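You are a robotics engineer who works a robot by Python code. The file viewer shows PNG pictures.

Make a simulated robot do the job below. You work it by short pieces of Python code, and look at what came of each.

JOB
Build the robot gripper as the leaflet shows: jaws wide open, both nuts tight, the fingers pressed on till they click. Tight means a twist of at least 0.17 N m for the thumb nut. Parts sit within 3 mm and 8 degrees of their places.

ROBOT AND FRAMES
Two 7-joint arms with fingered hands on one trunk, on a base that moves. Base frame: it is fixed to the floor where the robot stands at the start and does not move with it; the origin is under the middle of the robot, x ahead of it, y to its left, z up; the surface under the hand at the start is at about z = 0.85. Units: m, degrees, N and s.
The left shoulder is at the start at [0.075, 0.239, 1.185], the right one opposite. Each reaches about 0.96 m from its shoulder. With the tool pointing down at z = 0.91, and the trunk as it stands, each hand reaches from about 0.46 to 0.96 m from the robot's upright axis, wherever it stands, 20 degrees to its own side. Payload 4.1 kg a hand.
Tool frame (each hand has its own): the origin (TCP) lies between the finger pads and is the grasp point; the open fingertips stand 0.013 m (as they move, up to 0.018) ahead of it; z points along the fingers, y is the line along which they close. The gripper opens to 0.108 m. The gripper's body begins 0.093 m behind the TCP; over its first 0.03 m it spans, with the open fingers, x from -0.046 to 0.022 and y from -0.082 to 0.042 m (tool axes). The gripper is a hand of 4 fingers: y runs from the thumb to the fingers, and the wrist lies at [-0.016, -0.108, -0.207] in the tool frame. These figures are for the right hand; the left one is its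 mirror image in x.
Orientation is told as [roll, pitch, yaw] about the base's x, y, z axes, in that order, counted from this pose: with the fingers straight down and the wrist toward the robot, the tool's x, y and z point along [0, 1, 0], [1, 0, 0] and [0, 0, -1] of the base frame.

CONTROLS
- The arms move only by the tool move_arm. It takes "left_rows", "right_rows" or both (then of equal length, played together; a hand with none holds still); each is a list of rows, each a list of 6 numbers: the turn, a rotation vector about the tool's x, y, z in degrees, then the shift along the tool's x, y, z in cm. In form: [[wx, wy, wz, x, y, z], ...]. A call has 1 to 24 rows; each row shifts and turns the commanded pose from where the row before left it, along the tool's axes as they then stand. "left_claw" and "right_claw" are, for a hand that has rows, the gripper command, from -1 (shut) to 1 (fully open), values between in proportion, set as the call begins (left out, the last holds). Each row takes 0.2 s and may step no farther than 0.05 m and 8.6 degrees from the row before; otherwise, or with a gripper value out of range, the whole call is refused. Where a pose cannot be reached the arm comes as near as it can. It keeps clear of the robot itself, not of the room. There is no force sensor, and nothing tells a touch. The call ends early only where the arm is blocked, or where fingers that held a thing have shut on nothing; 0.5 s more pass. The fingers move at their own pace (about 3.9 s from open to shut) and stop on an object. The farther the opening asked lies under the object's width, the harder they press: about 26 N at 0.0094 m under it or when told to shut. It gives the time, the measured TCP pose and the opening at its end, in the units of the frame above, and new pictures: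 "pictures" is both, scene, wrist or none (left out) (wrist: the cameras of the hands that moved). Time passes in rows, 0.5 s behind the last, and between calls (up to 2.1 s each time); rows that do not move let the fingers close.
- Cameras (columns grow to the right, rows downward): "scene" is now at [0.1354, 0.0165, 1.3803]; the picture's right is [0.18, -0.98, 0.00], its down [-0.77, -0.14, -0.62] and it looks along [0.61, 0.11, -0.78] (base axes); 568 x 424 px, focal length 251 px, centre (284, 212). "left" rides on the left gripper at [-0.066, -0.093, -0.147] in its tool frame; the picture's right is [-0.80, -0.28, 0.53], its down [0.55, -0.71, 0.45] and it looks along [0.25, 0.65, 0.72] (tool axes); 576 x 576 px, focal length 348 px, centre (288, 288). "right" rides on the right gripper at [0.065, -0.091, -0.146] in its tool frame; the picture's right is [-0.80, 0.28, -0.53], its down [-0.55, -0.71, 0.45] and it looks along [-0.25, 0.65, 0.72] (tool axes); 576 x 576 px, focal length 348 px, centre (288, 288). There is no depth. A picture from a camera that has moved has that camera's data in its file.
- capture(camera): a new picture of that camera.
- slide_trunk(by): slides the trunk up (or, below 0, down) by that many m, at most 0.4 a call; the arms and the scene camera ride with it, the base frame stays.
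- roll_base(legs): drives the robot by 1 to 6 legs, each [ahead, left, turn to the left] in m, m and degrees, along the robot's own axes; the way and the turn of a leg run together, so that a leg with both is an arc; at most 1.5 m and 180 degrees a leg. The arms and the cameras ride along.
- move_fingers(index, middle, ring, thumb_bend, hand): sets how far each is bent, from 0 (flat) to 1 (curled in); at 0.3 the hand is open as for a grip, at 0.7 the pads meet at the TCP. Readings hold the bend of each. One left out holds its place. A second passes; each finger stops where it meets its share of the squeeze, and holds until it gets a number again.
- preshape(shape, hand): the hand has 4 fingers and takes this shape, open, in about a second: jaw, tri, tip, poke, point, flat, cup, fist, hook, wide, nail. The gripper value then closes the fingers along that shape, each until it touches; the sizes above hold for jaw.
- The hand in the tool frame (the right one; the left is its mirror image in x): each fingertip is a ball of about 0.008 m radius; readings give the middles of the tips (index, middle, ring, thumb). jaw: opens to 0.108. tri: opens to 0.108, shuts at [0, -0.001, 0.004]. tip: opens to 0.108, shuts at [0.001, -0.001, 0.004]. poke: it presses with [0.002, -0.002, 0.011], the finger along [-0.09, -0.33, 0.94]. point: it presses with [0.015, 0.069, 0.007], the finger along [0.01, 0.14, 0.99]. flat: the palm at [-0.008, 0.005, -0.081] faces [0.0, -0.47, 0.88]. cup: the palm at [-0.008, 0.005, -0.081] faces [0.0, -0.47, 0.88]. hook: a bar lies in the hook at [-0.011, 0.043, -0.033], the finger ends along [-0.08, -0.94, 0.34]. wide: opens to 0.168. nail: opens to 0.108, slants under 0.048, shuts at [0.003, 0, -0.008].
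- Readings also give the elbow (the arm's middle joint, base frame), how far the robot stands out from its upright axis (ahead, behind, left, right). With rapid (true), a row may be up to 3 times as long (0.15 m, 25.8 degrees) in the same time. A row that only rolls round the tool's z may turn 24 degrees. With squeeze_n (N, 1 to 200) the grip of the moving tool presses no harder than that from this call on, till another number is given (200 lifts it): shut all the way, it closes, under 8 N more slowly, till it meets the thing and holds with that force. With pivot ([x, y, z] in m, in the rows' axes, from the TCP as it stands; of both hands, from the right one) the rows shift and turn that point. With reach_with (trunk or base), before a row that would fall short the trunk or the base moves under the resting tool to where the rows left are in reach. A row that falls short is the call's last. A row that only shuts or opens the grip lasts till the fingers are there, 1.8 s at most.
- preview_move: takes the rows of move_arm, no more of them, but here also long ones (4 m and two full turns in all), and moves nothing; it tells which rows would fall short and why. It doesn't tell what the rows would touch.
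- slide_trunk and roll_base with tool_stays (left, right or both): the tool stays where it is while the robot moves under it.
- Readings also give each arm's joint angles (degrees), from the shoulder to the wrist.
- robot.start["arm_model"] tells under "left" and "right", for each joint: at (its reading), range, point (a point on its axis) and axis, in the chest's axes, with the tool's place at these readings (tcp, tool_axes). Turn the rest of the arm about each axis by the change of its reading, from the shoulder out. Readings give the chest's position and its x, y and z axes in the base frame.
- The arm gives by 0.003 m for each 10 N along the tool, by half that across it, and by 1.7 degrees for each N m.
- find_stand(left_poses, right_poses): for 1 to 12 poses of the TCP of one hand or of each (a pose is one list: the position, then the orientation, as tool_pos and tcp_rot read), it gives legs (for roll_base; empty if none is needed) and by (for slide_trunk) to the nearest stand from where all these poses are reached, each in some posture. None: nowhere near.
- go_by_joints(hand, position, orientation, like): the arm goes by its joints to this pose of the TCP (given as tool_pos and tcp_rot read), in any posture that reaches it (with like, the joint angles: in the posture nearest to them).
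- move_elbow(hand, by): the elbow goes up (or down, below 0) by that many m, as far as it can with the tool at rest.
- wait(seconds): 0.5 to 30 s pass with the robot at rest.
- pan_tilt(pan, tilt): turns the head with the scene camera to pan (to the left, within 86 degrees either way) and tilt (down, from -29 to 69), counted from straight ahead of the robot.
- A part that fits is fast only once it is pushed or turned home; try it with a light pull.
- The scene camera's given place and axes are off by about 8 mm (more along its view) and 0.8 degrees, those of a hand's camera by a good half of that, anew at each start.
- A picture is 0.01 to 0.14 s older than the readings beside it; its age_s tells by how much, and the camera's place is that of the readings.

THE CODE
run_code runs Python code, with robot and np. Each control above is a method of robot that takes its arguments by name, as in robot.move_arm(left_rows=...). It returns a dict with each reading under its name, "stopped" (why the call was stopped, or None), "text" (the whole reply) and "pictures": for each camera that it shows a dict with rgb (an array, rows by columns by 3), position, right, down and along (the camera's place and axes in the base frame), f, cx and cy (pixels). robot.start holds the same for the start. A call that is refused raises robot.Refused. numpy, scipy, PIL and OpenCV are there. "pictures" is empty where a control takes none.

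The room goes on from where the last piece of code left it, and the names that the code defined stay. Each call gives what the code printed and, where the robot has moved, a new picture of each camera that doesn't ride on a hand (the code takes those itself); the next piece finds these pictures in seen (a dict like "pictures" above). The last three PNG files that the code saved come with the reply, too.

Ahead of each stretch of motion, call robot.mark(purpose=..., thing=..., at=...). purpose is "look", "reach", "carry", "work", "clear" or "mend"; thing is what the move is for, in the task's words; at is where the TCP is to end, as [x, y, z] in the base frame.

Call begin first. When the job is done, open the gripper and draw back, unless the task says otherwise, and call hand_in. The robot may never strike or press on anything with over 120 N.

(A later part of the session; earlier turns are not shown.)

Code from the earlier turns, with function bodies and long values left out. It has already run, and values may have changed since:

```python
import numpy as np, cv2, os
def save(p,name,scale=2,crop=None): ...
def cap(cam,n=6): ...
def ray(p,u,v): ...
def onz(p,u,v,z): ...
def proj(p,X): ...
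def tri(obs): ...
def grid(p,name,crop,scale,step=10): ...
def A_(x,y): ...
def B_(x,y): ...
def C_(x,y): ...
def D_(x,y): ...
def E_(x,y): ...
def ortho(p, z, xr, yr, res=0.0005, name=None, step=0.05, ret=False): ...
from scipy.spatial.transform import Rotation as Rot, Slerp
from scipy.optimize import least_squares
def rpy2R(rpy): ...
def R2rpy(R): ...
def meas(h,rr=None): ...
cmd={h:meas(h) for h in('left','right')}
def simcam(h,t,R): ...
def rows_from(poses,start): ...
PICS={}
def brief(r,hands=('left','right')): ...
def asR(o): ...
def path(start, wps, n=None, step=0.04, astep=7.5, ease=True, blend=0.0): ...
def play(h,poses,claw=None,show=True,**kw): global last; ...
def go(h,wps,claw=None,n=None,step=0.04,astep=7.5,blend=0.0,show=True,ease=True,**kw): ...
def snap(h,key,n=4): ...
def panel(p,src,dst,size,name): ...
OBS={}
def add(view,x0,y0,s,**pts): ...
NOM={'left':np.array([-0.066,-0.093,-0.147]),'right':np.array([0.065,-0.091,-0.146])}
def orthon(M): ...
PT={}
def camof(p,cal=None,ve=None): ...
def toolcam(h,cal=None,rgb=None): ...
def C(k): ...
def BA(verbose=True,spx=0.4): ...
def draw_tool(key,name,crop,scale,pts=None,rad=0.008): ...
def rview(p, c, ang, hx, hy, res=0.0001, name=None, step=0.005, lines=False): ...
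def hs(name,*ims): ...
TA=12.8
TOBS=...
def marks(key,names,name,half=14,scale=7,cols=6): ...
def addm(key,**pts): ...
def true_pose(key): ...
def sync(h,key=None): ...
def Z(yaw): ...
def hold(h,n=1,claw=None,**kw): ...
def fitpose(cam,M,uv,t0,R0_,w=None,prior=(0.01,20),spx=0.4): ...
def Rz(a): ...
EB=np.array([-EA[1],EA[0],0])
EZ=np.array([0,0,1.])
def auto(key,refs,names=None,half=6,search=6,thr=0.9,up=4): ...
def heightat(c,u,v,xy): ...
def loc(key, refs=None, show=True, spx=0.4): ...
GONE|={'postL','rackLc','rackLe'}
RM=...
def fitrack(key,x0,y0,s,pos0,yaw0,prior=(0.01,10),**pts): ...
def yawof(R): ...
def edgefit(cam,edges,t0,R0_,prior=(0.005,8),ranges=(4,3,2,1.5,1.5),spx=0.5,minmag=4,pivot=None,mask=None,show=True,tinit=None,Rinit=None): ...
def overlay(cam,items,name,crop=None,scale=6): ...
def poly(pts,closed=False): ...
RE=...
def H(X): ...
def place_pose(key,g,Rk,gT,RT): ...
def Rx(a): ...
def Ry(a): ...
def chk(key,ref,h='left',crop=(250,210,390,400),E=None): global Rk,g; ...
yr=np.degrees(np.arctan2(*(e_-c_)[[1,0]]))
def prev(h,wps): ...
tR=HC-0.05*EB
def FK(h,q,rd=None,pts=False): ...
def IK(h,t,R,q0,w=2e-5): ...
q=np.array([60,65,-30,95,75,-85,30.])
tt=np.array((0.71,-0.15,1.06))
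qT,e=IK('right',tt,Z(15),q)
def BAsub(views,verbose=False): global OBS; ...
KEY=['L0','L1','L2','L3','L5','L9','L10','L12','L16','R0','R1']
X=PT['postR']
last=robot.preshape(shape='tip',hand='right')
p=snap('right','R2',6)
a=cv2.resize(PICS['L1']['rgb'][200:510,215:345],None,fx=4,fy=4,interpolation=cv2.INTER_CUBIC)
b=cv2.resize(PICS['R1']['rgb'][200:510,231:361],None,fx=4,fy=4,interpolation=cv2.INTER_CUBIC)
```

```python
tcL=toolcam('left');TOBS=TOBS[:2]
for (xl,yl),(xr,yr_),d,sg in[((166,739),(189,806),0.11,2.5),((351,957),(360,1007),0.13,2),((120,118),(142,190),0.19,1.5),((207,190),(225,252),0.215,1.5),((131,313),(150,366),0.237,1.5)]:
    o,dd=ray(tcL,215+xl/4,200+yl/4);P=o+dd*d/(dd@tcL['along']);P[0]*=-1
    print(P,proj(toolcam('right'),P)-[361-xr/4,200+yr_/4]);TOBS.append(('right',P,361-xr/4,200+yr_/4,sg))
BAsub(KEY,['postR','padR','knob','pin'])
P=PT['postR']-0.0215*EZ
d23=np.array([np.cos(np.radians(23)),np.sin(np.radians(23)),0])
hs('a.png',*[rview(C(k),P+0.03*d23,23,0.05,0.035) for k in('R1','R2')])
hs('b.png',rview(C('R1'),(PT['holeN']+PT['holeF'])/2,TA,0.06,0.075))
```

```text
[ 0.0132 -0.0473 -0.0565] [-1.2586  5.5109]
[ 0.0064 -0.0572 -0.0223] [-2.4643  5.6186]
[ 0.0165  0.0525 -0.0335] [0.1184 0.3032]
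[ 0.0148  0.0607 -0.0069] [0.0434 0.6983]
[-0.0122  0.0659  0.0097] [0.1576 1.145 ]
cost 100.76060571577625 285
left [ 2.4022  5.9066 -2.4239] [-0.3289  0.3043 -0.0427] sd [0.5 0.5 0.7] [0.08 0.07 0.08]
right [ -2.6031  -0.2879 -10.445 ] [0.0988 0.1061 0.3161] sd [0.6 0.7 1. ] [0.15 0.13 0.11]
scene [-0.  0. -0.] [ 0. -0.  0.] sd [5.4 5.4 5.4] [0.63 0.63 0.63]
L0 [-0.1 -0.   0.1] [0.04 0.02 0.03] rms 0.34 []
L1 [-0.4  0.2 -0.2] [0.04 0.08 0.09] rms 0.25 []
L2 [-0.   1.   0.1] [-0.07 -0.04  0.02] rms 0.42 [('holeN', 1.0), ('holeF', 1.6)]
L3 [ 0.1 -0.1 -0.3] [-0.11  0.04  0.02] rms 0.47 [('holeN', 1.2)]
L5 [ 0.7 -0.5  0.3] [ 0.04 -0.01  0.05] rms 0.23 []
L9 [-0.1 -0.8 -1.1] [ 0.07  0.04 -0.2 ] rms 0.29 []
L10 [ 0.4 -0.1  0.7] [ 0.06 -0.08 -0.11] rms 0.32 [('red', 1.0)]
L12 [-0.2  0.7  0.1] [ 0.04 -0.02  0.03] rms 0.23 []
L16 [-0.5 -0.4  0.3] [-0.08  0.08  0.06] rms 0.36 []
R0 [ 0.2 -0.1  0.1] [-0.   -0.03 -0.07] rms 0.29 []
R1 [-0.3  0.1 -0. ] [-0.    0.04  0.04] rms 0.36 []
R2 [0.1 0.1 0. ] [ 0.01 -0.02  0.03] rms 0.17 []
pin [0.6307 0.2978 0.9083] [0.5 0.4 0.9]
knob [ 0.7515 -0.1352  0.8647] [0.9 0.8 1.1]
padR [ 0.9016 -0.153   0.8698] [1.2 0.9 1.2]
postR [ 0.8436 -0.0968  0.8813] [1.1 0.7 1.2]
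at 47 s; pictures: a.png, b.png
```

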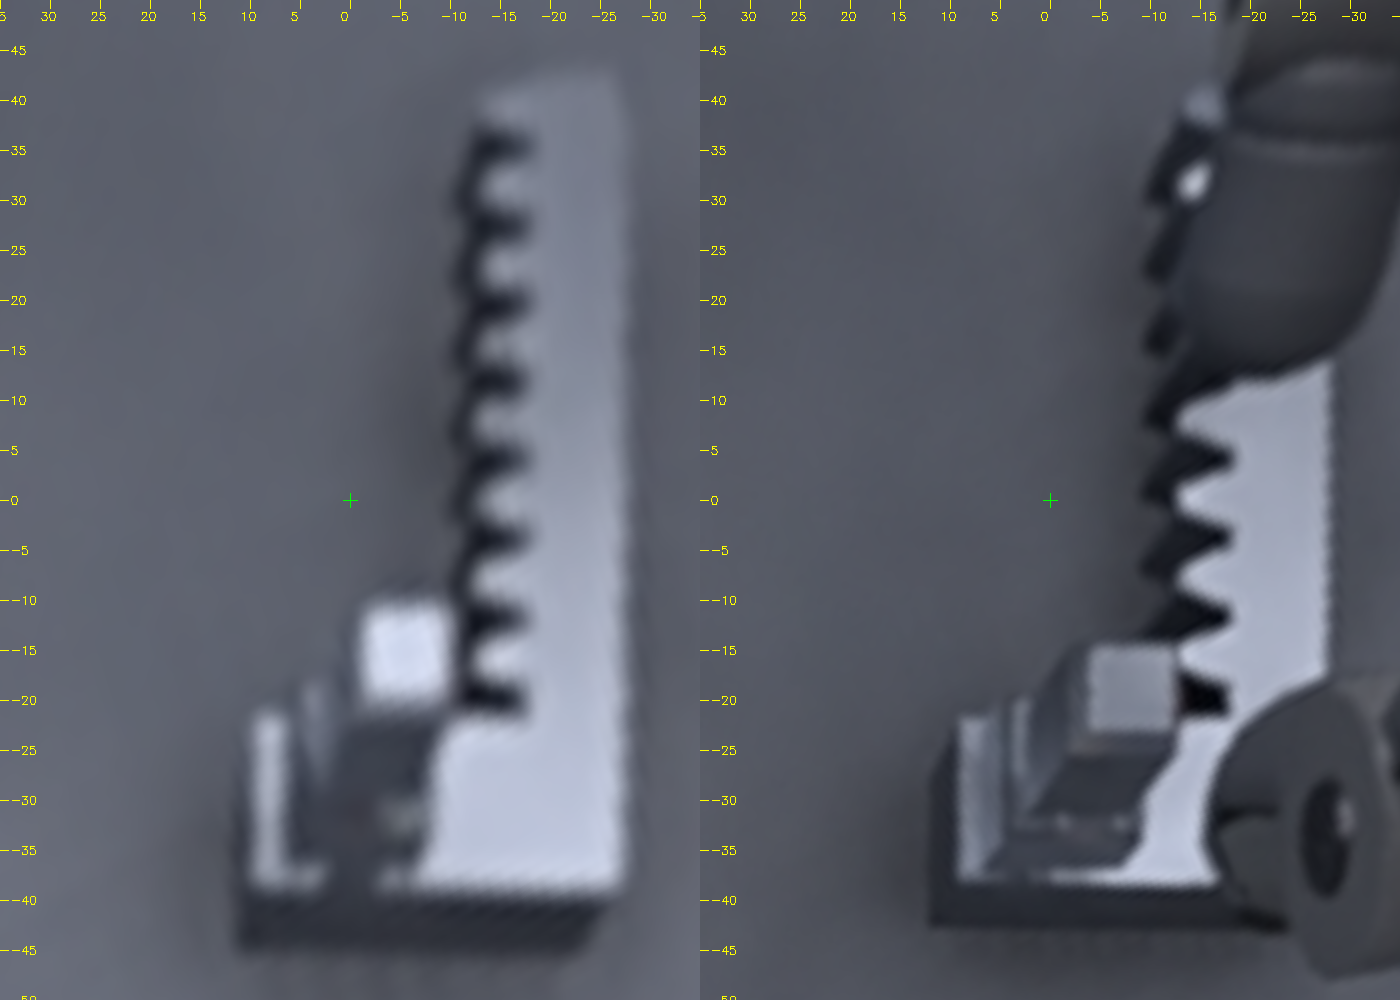

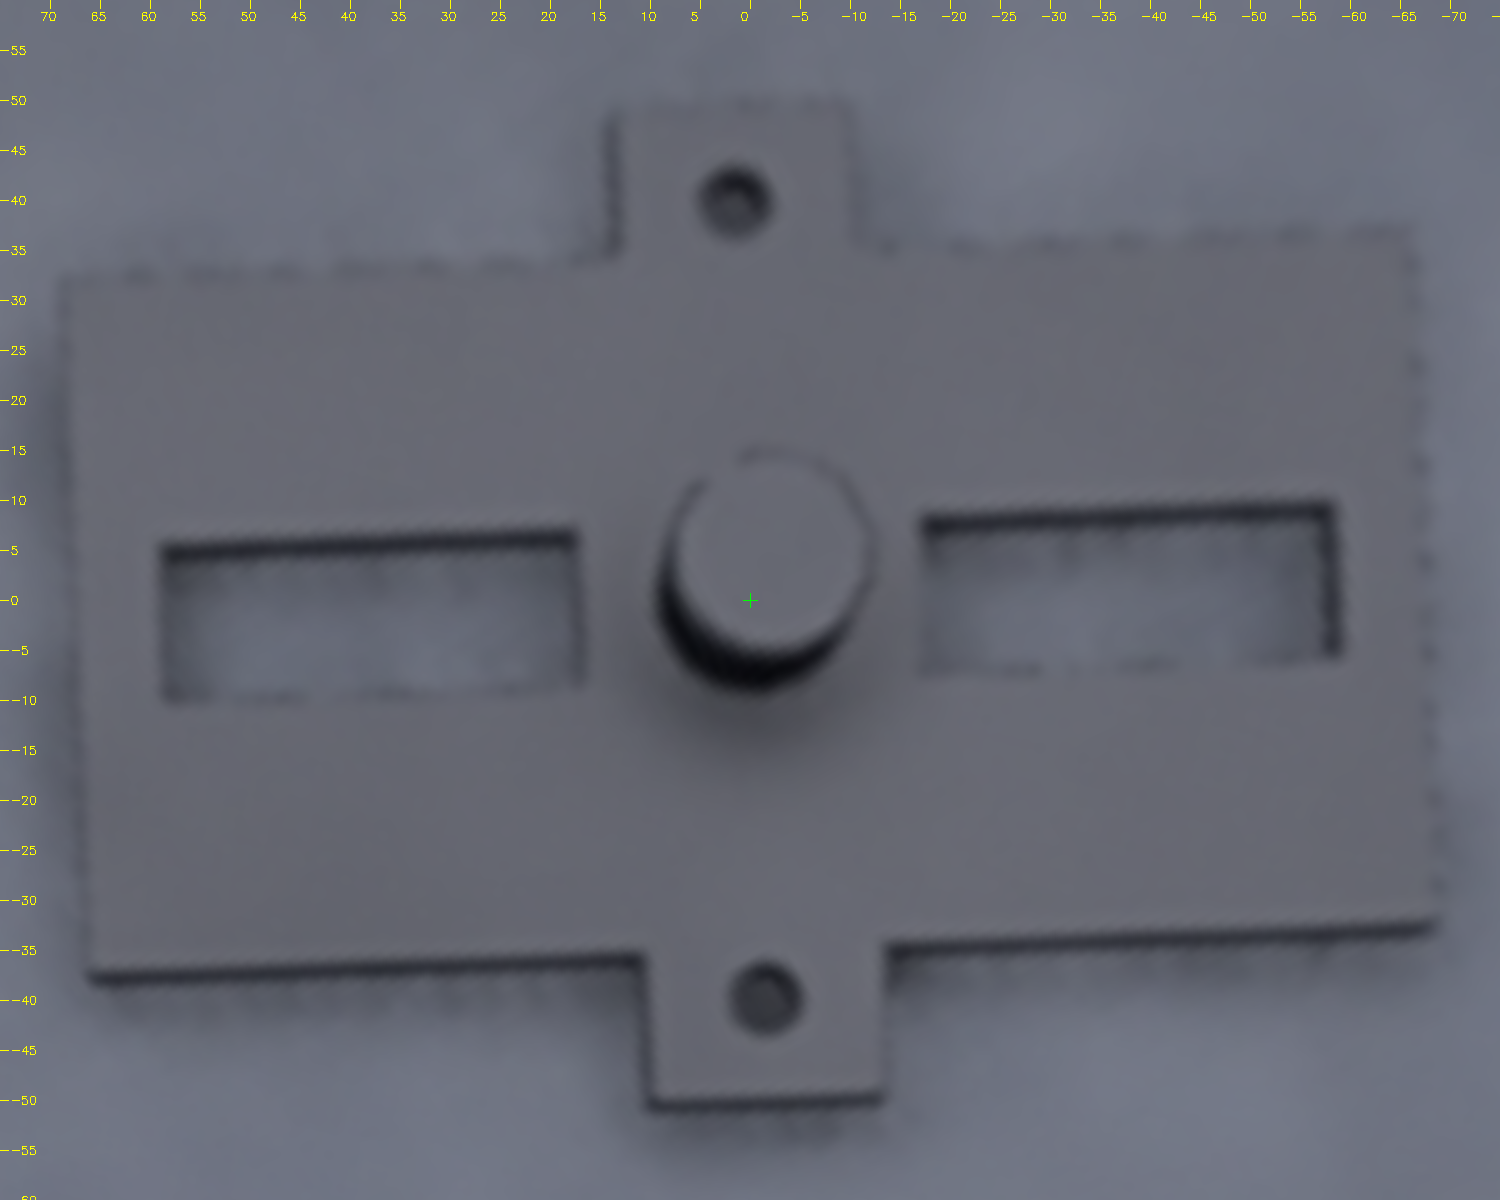

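```python
HC=PT['pin'].copy()
sync('right','R2')
Rg=Z(22.8);tg=PT['postR']-Rg@np.array([0.001,-0.001,0])-0.0040*EZ
go('right',[(tg+[0,0,0.015],Rg),(tg,Rg)],step=0.018,claw=-0.6)
hold('right',1,claw=-1,squeeze_n=20)
p=snap('right','R3',6);GONE|={'postR'};loc('R3',['R2'])
draw_tool('R3','a.png',(230,260,350,410),8)
```

```text
sync right [-0.8 -1.5  0.5] [-0.15  0.46 22.78]
t=48.2 stopped=None
 right pos [0.8465, -0.0965, 0.8762] rot [0.0, -0.1, 22.7] gap 0.0231 q [64.0, 25.4, -51.1, 63.2, 49.1, -58.9, 23.0] err(mm) [ 1.6  0.8 -1.1]
   tips [[0.0015, 0.0182, 0.0034], [-0.0093, -0.0039, -0.0511], [-0.027, -0.0082, -0.0597], [-0.0007, -0.0192, 0.003]] elbow [0.4421, -0.306, 1.0618]
 chest [0.0057, 0.0024, 1.1844]
t=49.9 stopped=None
 right pos [0.8463, -0.0966, 0.8766] rot [0.0, -0.2, 22.7] gap 0.0094 q [64.0, 25.5, -51.1, 63.3, 49.1, -59.0, 23.1] err(mm) [ 1.4  0.7 -0.7]
   tips [[0.0027, 0.0065, 0.0037], [-0.0087, -0.0037, -0.0553], [-0.027, -0.0069, -0.0631], [0.0, -0.0148, 0.0034]] elbow [0.4421, -0.306, 1.0618]
 chest [0.0055, 0.0023, 1.1844]
R3 {'holeF': (-0.3, 1.2, 0.97), 'ring': (-1.2, 2.5, 0.99), 'cvFL': (-0.9, 0.7, 0.94), 'sl1': (-1.2, 1.4, 0.99), 'sl2': (-1.7, 1.9, 0.99), 'sl4': (-0.3, 1.6, 0.99)}
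R3 pose [ 0.8454 -0.0962  0.8788] [-0.12 -0.15 22.73] minus cmd [0.5 1.2 1.5] n 6 max 1.7
at 50 s; pictures: scene, a.png
```

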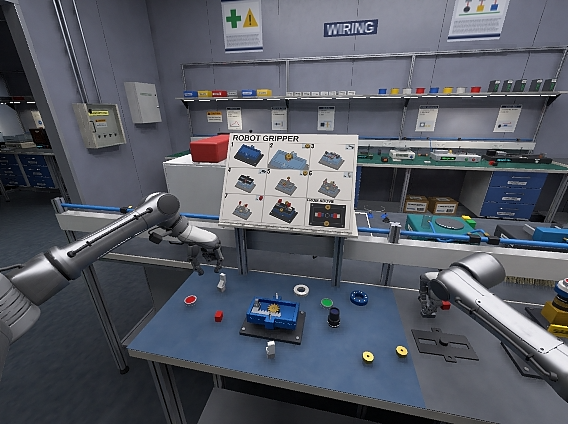

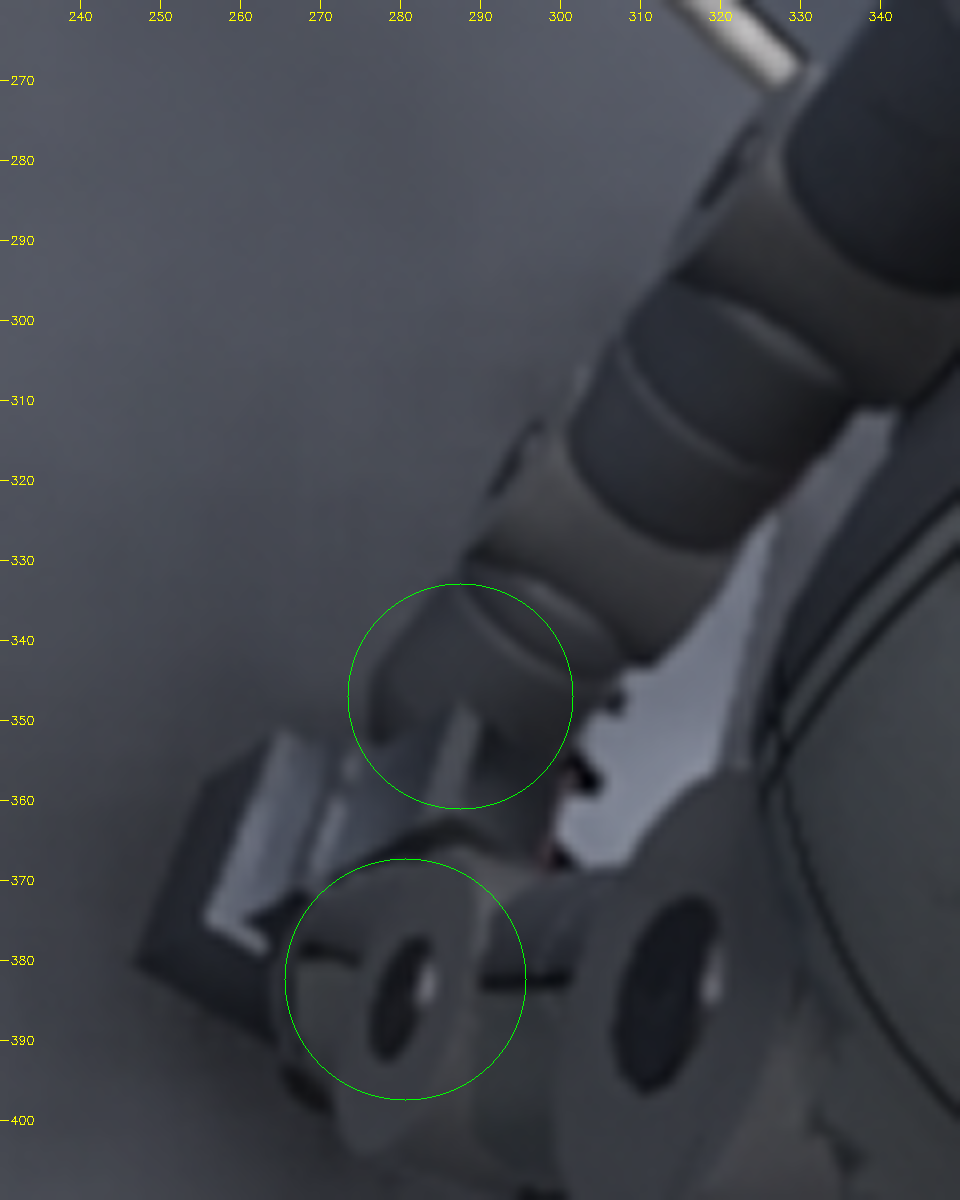

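```python
P=PT['postR']-0.0215*EZ
hs('b.png',*[np.clip(rview(C(k),P+0.02*d23,23,0.04,0.04)*1.6,0,255).astype(np.uint8) for k in('R2','R3')])
RE_R=poly([(8.3,9.2,0),(-8,9.2,0),(-8,5,0)])+poly([(8.3,9.2,0),(8.3,9.2,-10),(-8,9.2,-10),(-8,-2,-10)])+poly([(17,-27.2,0),(42,-27.2,0)])
g,Rk=fitpose(C('R3'),np.array([(8.3,9.2,0),(-8,9.2,0),(8.3,9.2,-10),(-8,9.2,-10)])/1000,np.array([(277,729),(203,919),(205,777),(132,965)])/8+[230,260],P,Rz(22.8),prior=([0.01,0.01,0.0005],[1,1,20]))
g,Rk=edgefit(C('R3'),RE_R,P,Rz(22.8),prior=([0.01,0.01,0.0005],[1,1,20]),tinit=g,Rinit=Rk,minmag=2)
overlay(C('R3'),[(RE_R+RE,g,Rk)],'a.png',scale=7);
```

```text
fit t [ 0.8427 -0.0971  0.8599] eul [ 0.5  1.2 22.7] sd [0.4 0.1 0.5] [0.8 0.8 0.9] res [-0.4  0.3 -0.2  0.3  0.4 -0.2  0.3 -0.4]
edgefit [ 0.8422 -0.0973  0.8601] [ 1.73  0.92 21.43] sd [0.29 0.1  0.48] [0.61 0.71 0.51] n 58 66 med 0.19 dpivot [-1.3 -0.5  0.3]
at 50 s; pictures: b.png, a.png
```

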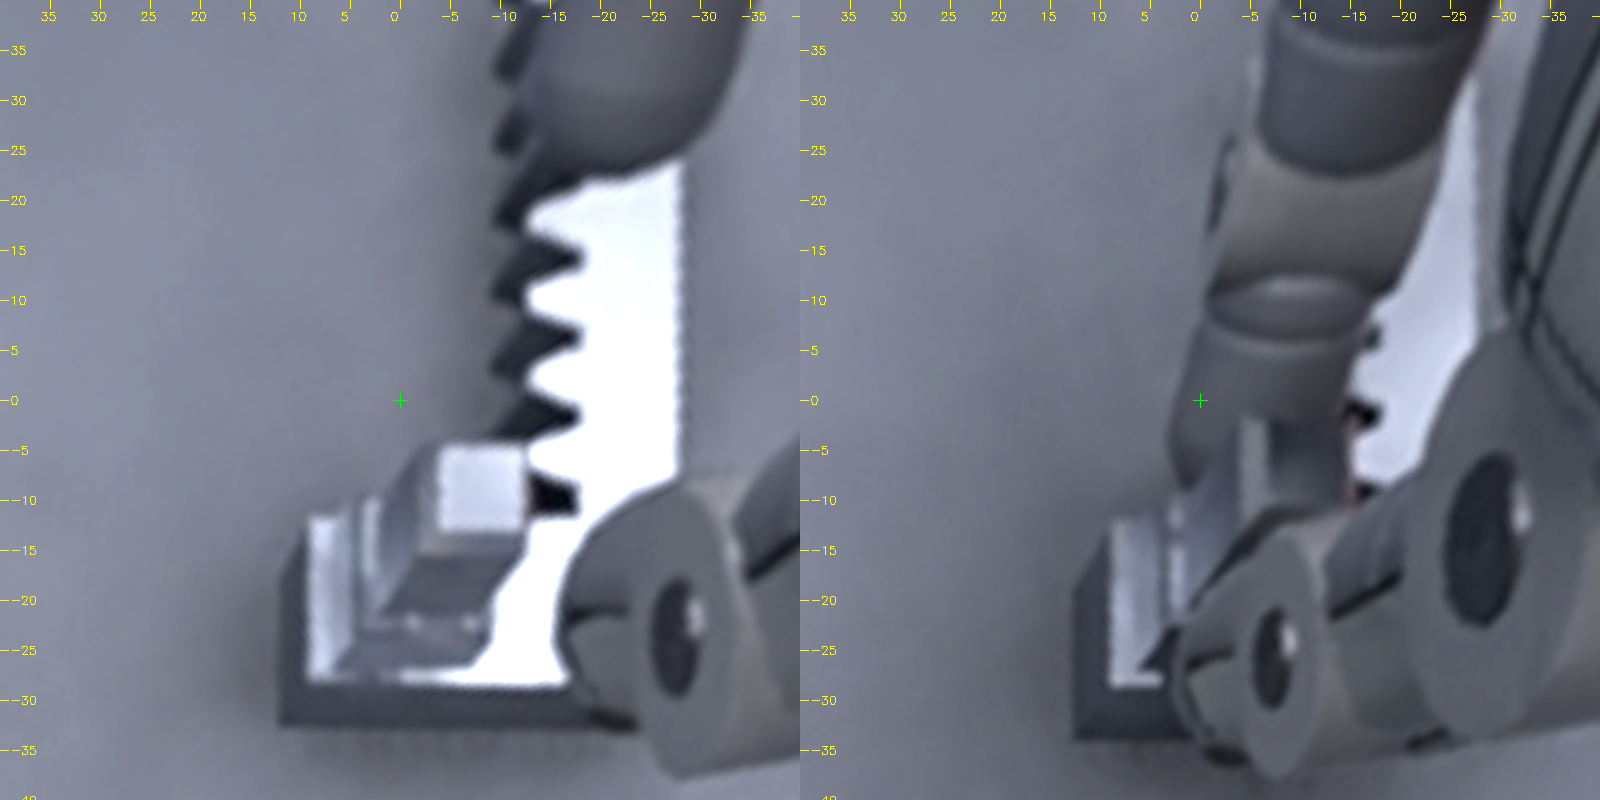

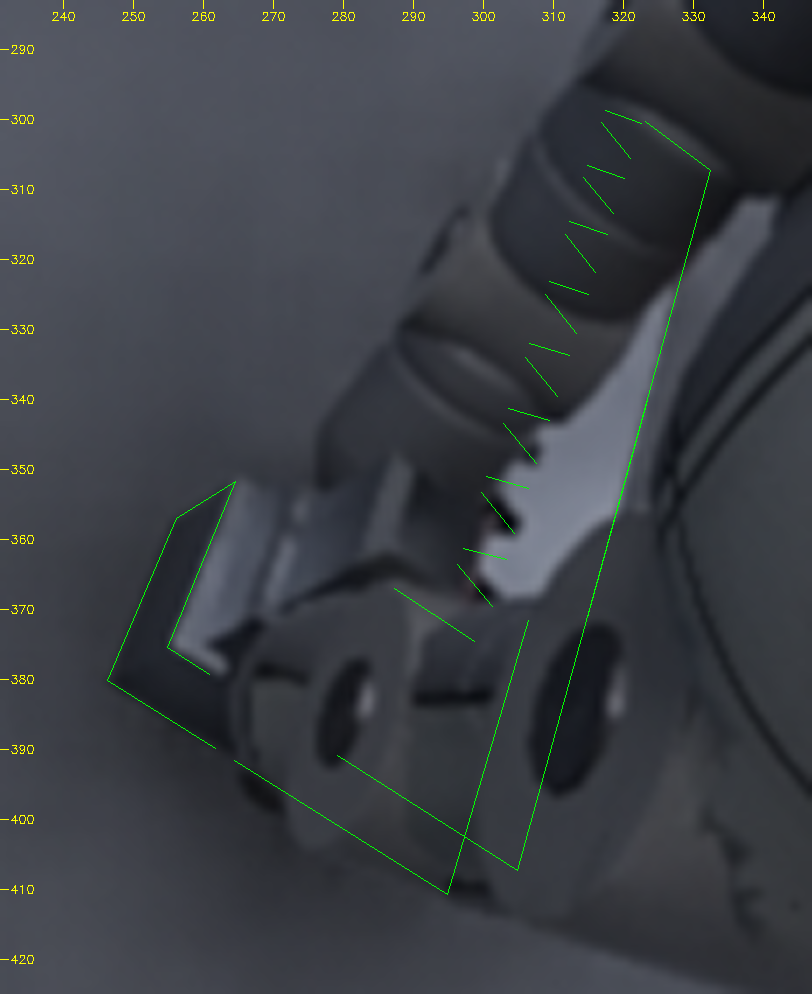

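```python
t,R=true_pose('R3');rack_t=R.T@(P-t);rack_R=R.T@Rz(22.6);print(rack_t)
Rp=Rz(TA+90-22.6)@cmd['right'][1]
tp=HC-0.049*EB-Rp@rack_t;tp[2]=0.957
robot.mark(purpose='carry',thing='right rack into the housing',at=[float(tp[0]),float(tp[1]),0.926])
t0=cmd['right'][0]
go('right',[(t0+[0,0,0.02],Rg),(t0+[-0.02,0.01,0.075],Z(27)),((0.72,0.0,0.97),Z(55)),(tp+[0.008,-0.04,0.016],Z(100)),(tp,Rp)],step=0.028,astep=6,blend=1.2)
p=snap('right','R4',6);pl=snap('left','L17',6)
loc('L17',['L16'])
save(p,'a.png',2);marks('R4',list(PT),'b.png');grid(pl,'c.png',(300,20,480,240),6)
```

```text
[ 0.0001 -0.002   0.019 ]
t=54.4 stopped=None
 right pos [0.6405, 0.2517, 0.9566] rot [-0.4, 0.0, 103.1] gap 0.0038 q [82.2, -0.2, -50.3, 54.6, 87.9, -73.3, -40.5] err(mm) [-0.8 -0.3 -0.4]
   tips [[0.0028, 0.0056, 0.0045], [-0.009, -0.0021, -0.0628], [-0.0266, -0.0048, -0.0701], [-0.0001, -0.0129, 0.003]] elbow [0.4484, -0.1074, 1.1331]
 chest [0.005, 0.003, 1.1844]
L17 {'boltNL': (0.4, 0.8, 0.99), 'boltFL': (0.2, 0.9, 0.98), 'hNL': (-0.1, 0.8, 0.98), 'iFL': (-0.1, 1.0, 0.97), 'iNR': (0.1, 0.6, 0.98), 'padLa': (0.1, 1.2, 1.0), 'green': (1.2, 0.2, 0.96), 'washer': (0.5, 1.0, 0.98), 'ring': (0.5, 0.9, 0.98)}
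L17 pose [0.6257 0.5096 0.9759] [  0.36  -0.3  -49.95] minus cmd [ 0.7 -0.4  0.9] n 9 max 0.6
at 54 s; pictures: scene, a.png, b.png, c.png
```

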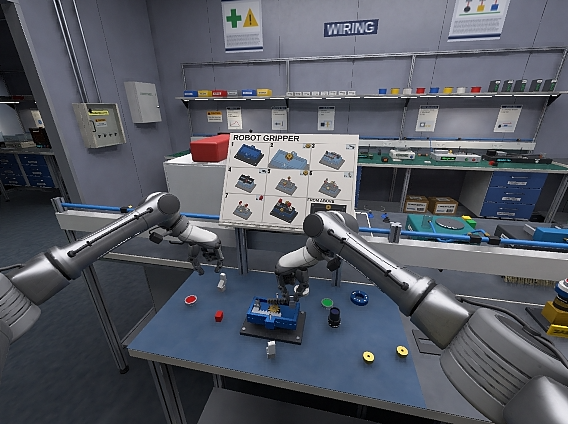

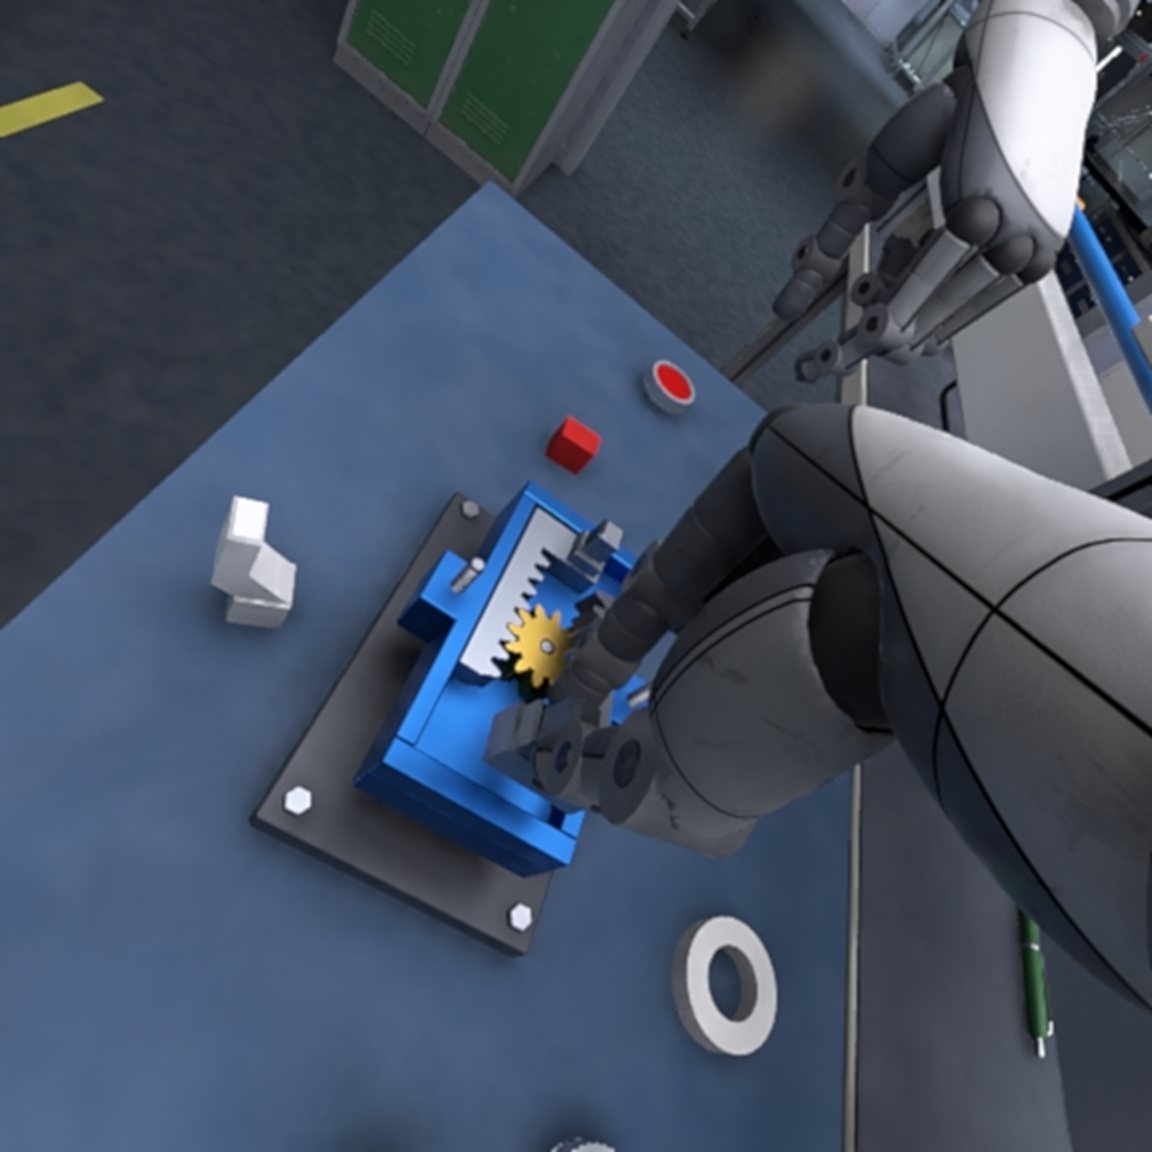

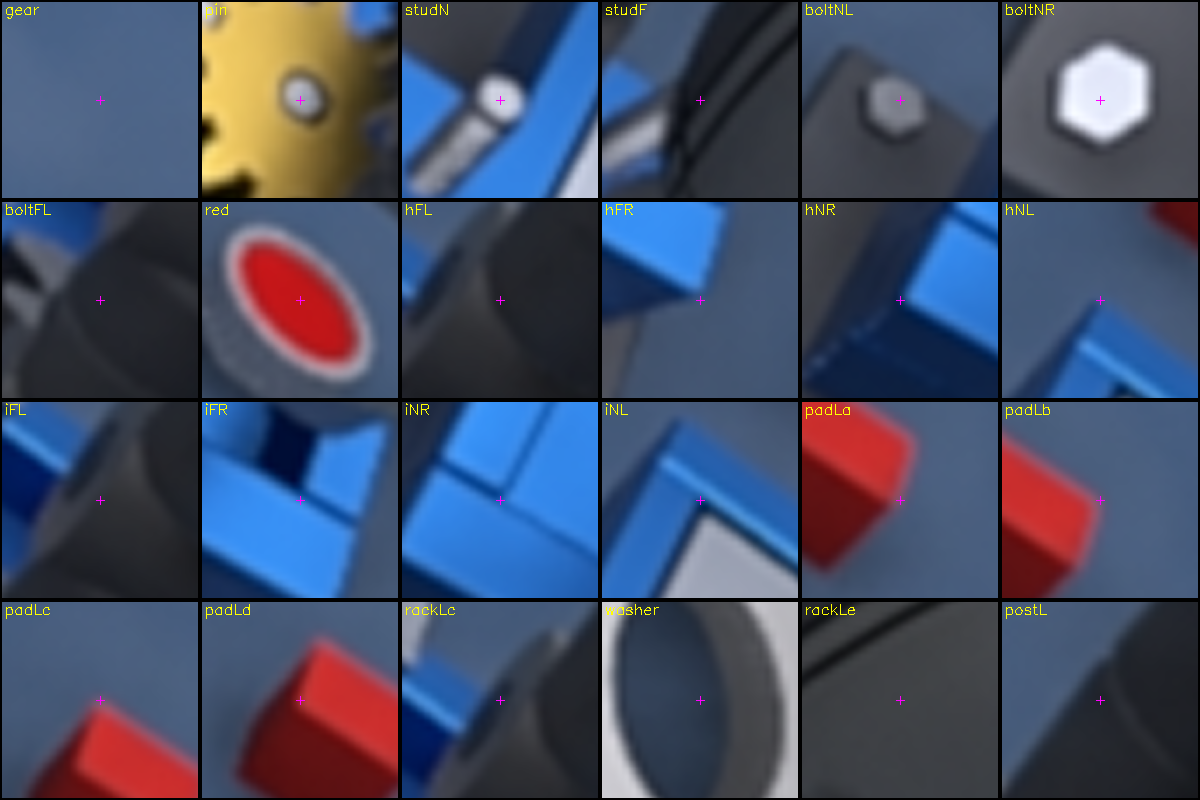

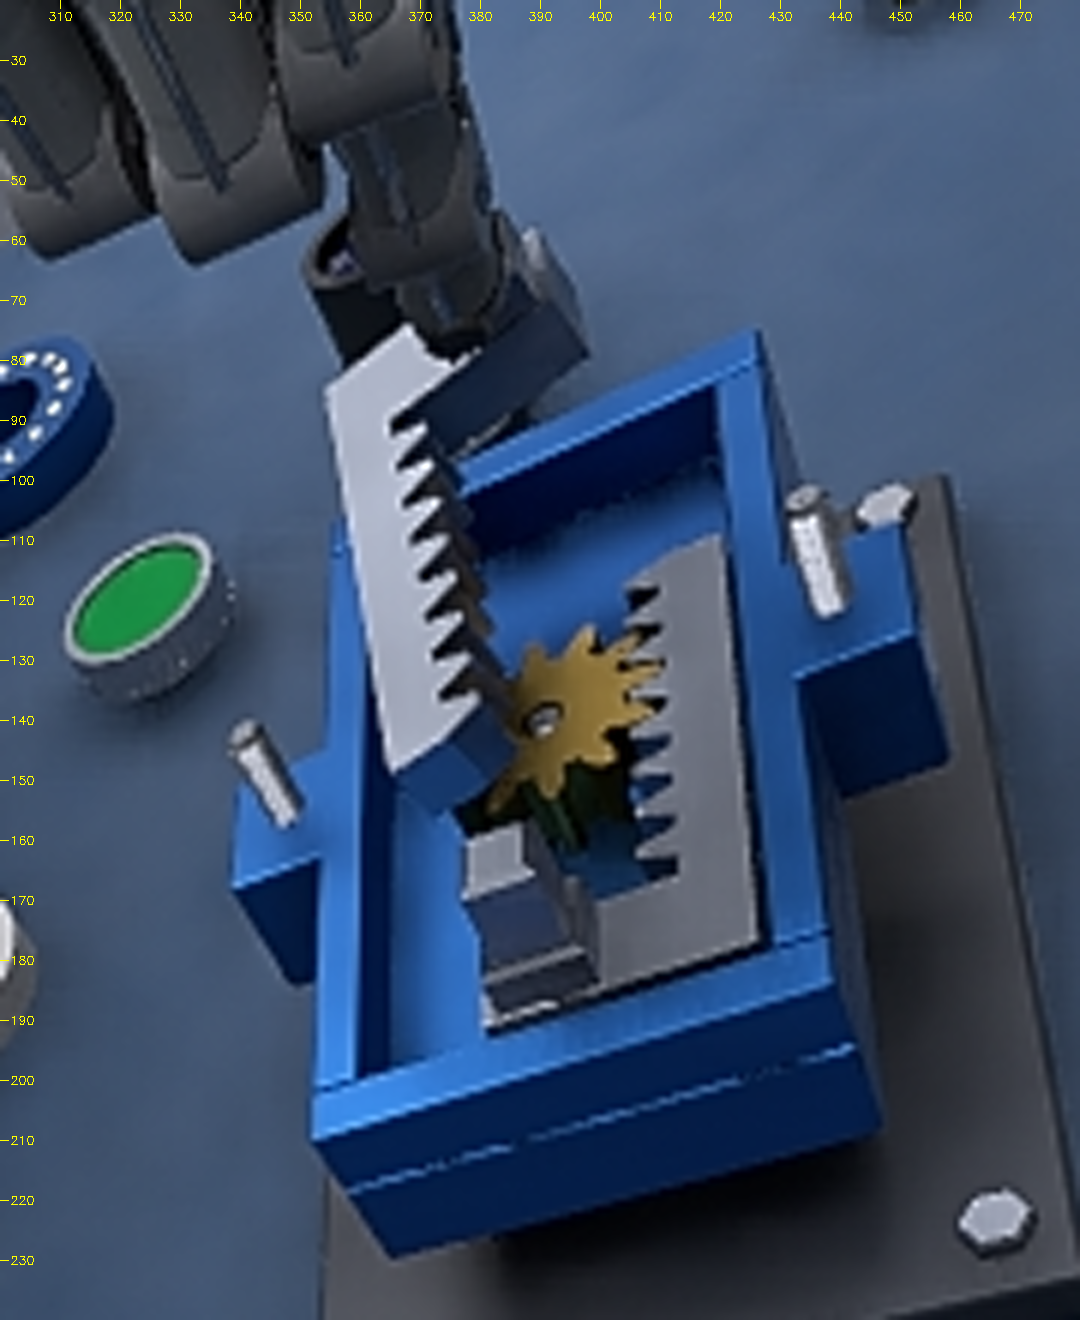

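```python
addm('R4',pin=(303,97),studN=(502,98),boltNL=(896,104),boltNR=(1104,94),red=(299,304),hFR=(700,293),hNR=(905,297),hNL=(1099,300),iFR=(303,486),iNR=(502,490),padLa=(897,503),padLb=(1099,505),padLc=(101,704),padLd=(295,698))
add('R4',0,0,2,washer=(732,983))
add('L17',300,20,6,pin=(541,720),studN=(805,501),studF=(245,736),hNR=(759,328),hFL=(311,1141),boltNR=(886,504))
KEY+=['R4','L17'];BAsub(KEY,['pin','studN','studF','hNL','hNR','hFR','hFL','knob','nut1','nut2']);HC=PT['pin'].copy()
pb=dict(PICS['R4']);pb['rgb']=np.clip(pb['rgb']*1.5,0,255).astype(np.uint8)
grid(pb,'a.png',(230,280,340,410),9)
```

```text
cost 114.30405929562578 345
left [ 2.3703  6.1178 -2.569 ] [-0.266   0.3013 -0.0405] sd [0.4 0.5 0.6] [0.07 0.06 0.06]
right [ -2.903   -0.3038 -11.2573] [0.1119 0.1736 0.3068] sd [0.5 0.5 0.7] [0.11 0.1  0.08]
scene [0. 0. 0.] [-0.  0.  0.] sd [5.4 5.4 5.4] [0.63 0.63 0.63]
L0 [-0.1  0.1  0. ] [0.05 0.03 0.04] rms 0.34 [('iNL', 0.9)]
L1 [-0.5  0.3 -0.2] [0.03 0.1  0.08] rms 0.26 []
L2 [ 0.  1. -0.] [-0.05 -0.03  0.02] rms 0.42 [('holeN', 1.0), ('holeF', 1.7)]
L3 [ 0.1 -0.1 -0.3] [-0.09  0.04  0.01] rms 0.49 [('holeN', 1.2)]
L5 [ 0.7 -0.5  0.3] [ 0.04 -0.01  0.04] rms 0.23 []
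L9 [-0.1 -0.9 -1.2] [ 0.07  0.04 -0.21] rms 0.29 []
L10 [ 0.6 -0.1  0.6] [ 0.06 -0.08 -0.13] rms 0.33 [('red', 1.0)]
L12 [-0.2  0.7  0.2] [ 0.05 -0.02  0.03] rms 0.23 []
L16 [-0.4 -0.2  0.4] [-0.07  0.08  0.04] rms 0.38 []
R0 [ 0.1 -0.1  0. ] [ 0.01 -0.02 -0.07] rms 0.31 []
R1 [-0.3  0.2 -0.1] [-0.    0.05  0.04] rms 0.36 []
R2 [0.2 0.1 0. ] [ 0.01 -0.02  0.03] rms 0.17 []
R4 [ 0.  -0.2  0.1] [ 0.02 -0.01 -0.01] rms 0.29 []
L17 [-0.3 -0.3  0.2] [-0.07 -0.03  0.07] rms 0.32 []
pin [0.6307 0.2979 0.9087] [0.4 0.4 0.7]
studN [0.5916 0.289  0.9268] [0.4 0.4 0.7]
studF [0.6696 0.3067 0.9264] [0.5 0.4 0.8]
hFL [0.6491 0.3713 0.9094] [0.4 0.4 0.8]
hFR [0.6789 0.2396 0.9098] [0.4 0.4 0.7]
hNR [0.612  0.2244 0.9097] [0.4 0.4 0.7]
hNL [0.5822 0.3561 0.9091] [0.3 0.3 0.7]
nut1 [0.6217 0.0381 0.8684] [0.5 0.6 0.9]
nut2 [ 0.6717 -0.0358  0.8684] [0.6 0.5 0.9]
knob [ 0.7511 -0.1351  0.8652] [0.8 0.7 1. ]
at 54 s; pictures: a.png
```

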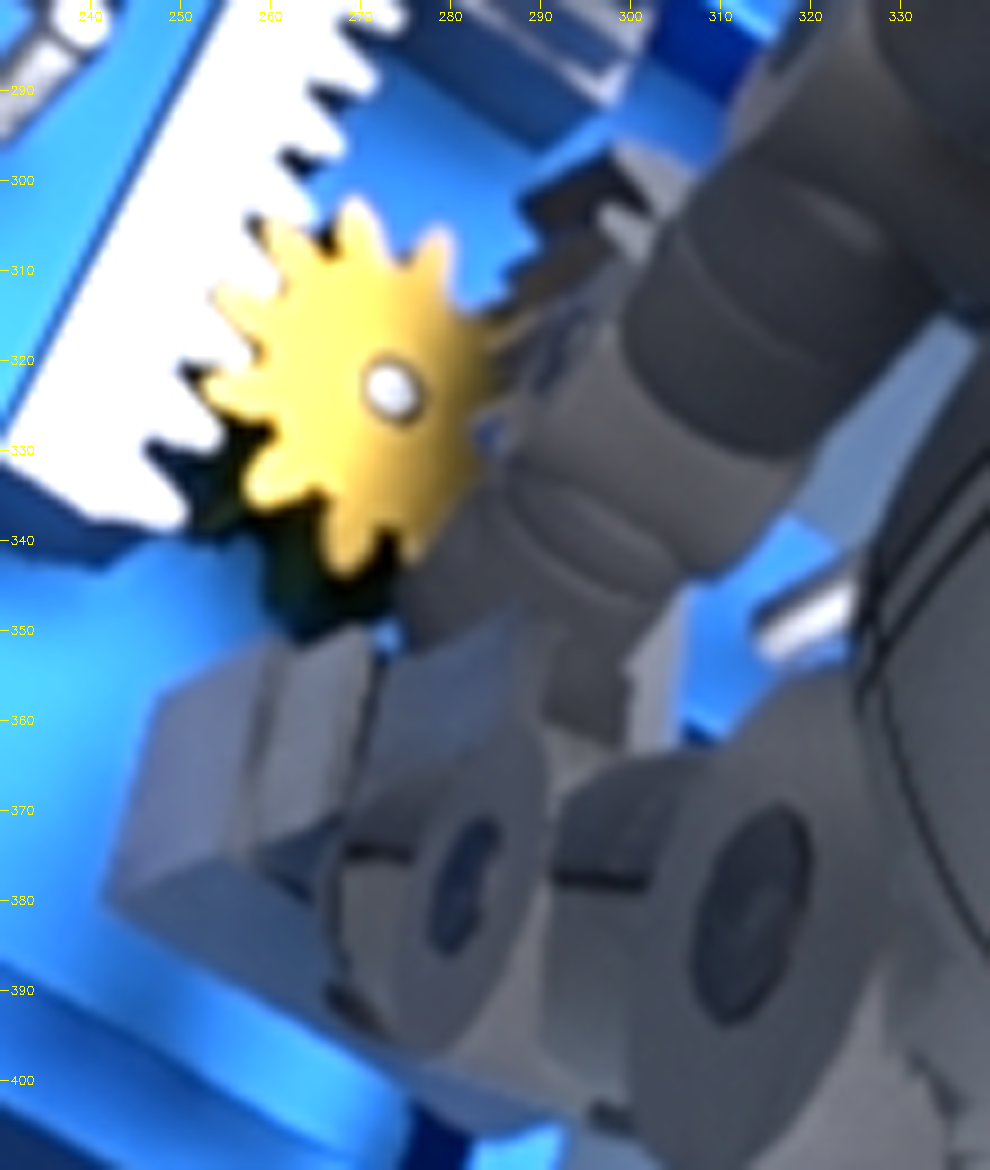

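```python
def fitmulti(obs,t0,R0_,prior=(0.01,30),spx=0.5):
    pt=np.broadcast_to(prior[0],3);pr=np.radians(np.broadcast_to(prior[1],3))
    def f(x):
        R=Rot.from_rotvec(x[3:]).as_matrix()@R0_
        return np.r_[np.concatenate([((proj(c,t0+x[:3]+np.array(M,float)/1000@R.T)-uv)/spx).ravel() for c,M,uv in obs]),x[:3]/pt,x[3:]/pr]
    s=least_squares(f,np.zeros(6),x_scale=0.001);sd=np.sqrt(np.diag(np.linalg.inv(s.jac.T@s.jac)))
    R=Rot.from_rotvec(s.x[3:]).as_matrix()@R0_
    print('fit t',t0+s.x[:3],'eul',Rot.from_matrix(R).as_euler('xyz',degrees=True).round(1),'sd',(sd[:3]*1000).round(1),np.degrees(sd[3:]).round(1),'res',(s.fun[:-6]*spx).round(1))
    return t0+s.x[:3],R
t,R=true_pose('R4')
g,Rk=fitmulti([(C('R4'),[(8.3,9.2,-10),(-8,9.2,-10),(8.3,9.2,0),(-8,9.2,0),(69.8,-12.6,0),(69.8,-12.6,-10)],np.array([(155,698),(100,900),(262,640),(228,850),(612,148),(520,203)])/9+[230,280]),
 (C('L17'),[(-8,-27.2,0),(73,-27.2,0),(69.8,-12.6,0),(8.3,9.2,-10),(8.3,-18,0),(73,-27.2,-10)],np.array([(324,390),(392,773),(482,697),(590,352),(390,420),(418,826)])/6+[300,20])],t+R@rack_t,R@rack_R)
print({k:H(g+Rk@RM[k]) for k in('c','e','cb','eb')},'post',H(g))
tipsW=t+np.array(last['right_fingertips'])@R.T
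print('tips in rack frame',((tipsW-g)@Rk*1000).round(1))
overlay(C('L17'),[(RE,g,Rk)],'a.png',scale=7);overlay(C('R4'),[(RE+RE_R,g,Rk)],'b.png',scale=7);
gT=HC-0.049*EB+0.0145*EZ;tp,Rp=place_pose('R4',g,Rk,gT,Rz(TA+90));print(tp,R2rpy(Rp),'wrist',tp+Rp@[-0.016,-0.108,-0.207],'cam',tp+Rp@NOM['right'])
prev('right',[(tp,Rp),(tp-0.015*EZ,Rp)])
```

```text
fit t [0.6392 0.2458 0.9402] eul [  9.3   7.5 108.2] sd [0.1 0.2 0.2] [0.2 0.7 0.2] res [ 1.2 -1.   1.1  0.5 -0.1 -0.5 -2.   0.5 -0.4  0.3  0.5  0.1  0.1 -0.1 -0.4  0.6 -0.2  0.9 -0.4 -0.2 -0.1  0.4  1.2 -1.7]
{'c': array([ 24.3, -58.6,  28.2]), 'e': array([16.7, 21.4, 17.7]), 'cb': array([ 22.8, -60. ,  18.5]), 'eb': array([15.2, 19.9,  8. ])} post [ -3.2 -52.7  31.6]
tips in rack frame [[  8.4   0.9  14.5]
 [ -8.8   0.9  81.1]
 [-14.  -15.   90.6]
 [-10.3  -0.4  13.9]]
[0.6418 0.2522 0.9418] [-8.9541 -8.0513 98.8128] wrist [0.6464 0.1154 1.1316] cam [0.5726 0.1313 1.0618]
every row is in reach
right fingertips at the last pose, as now bent (base frame): [[0.638, 0.259, 0.924], [0.642, 0.242, 0.99], [0.659, 0.24, 0.999], [0.644, 0.241, 0.922]]
at 54 s; pictures: scene, a.png, b.png
```

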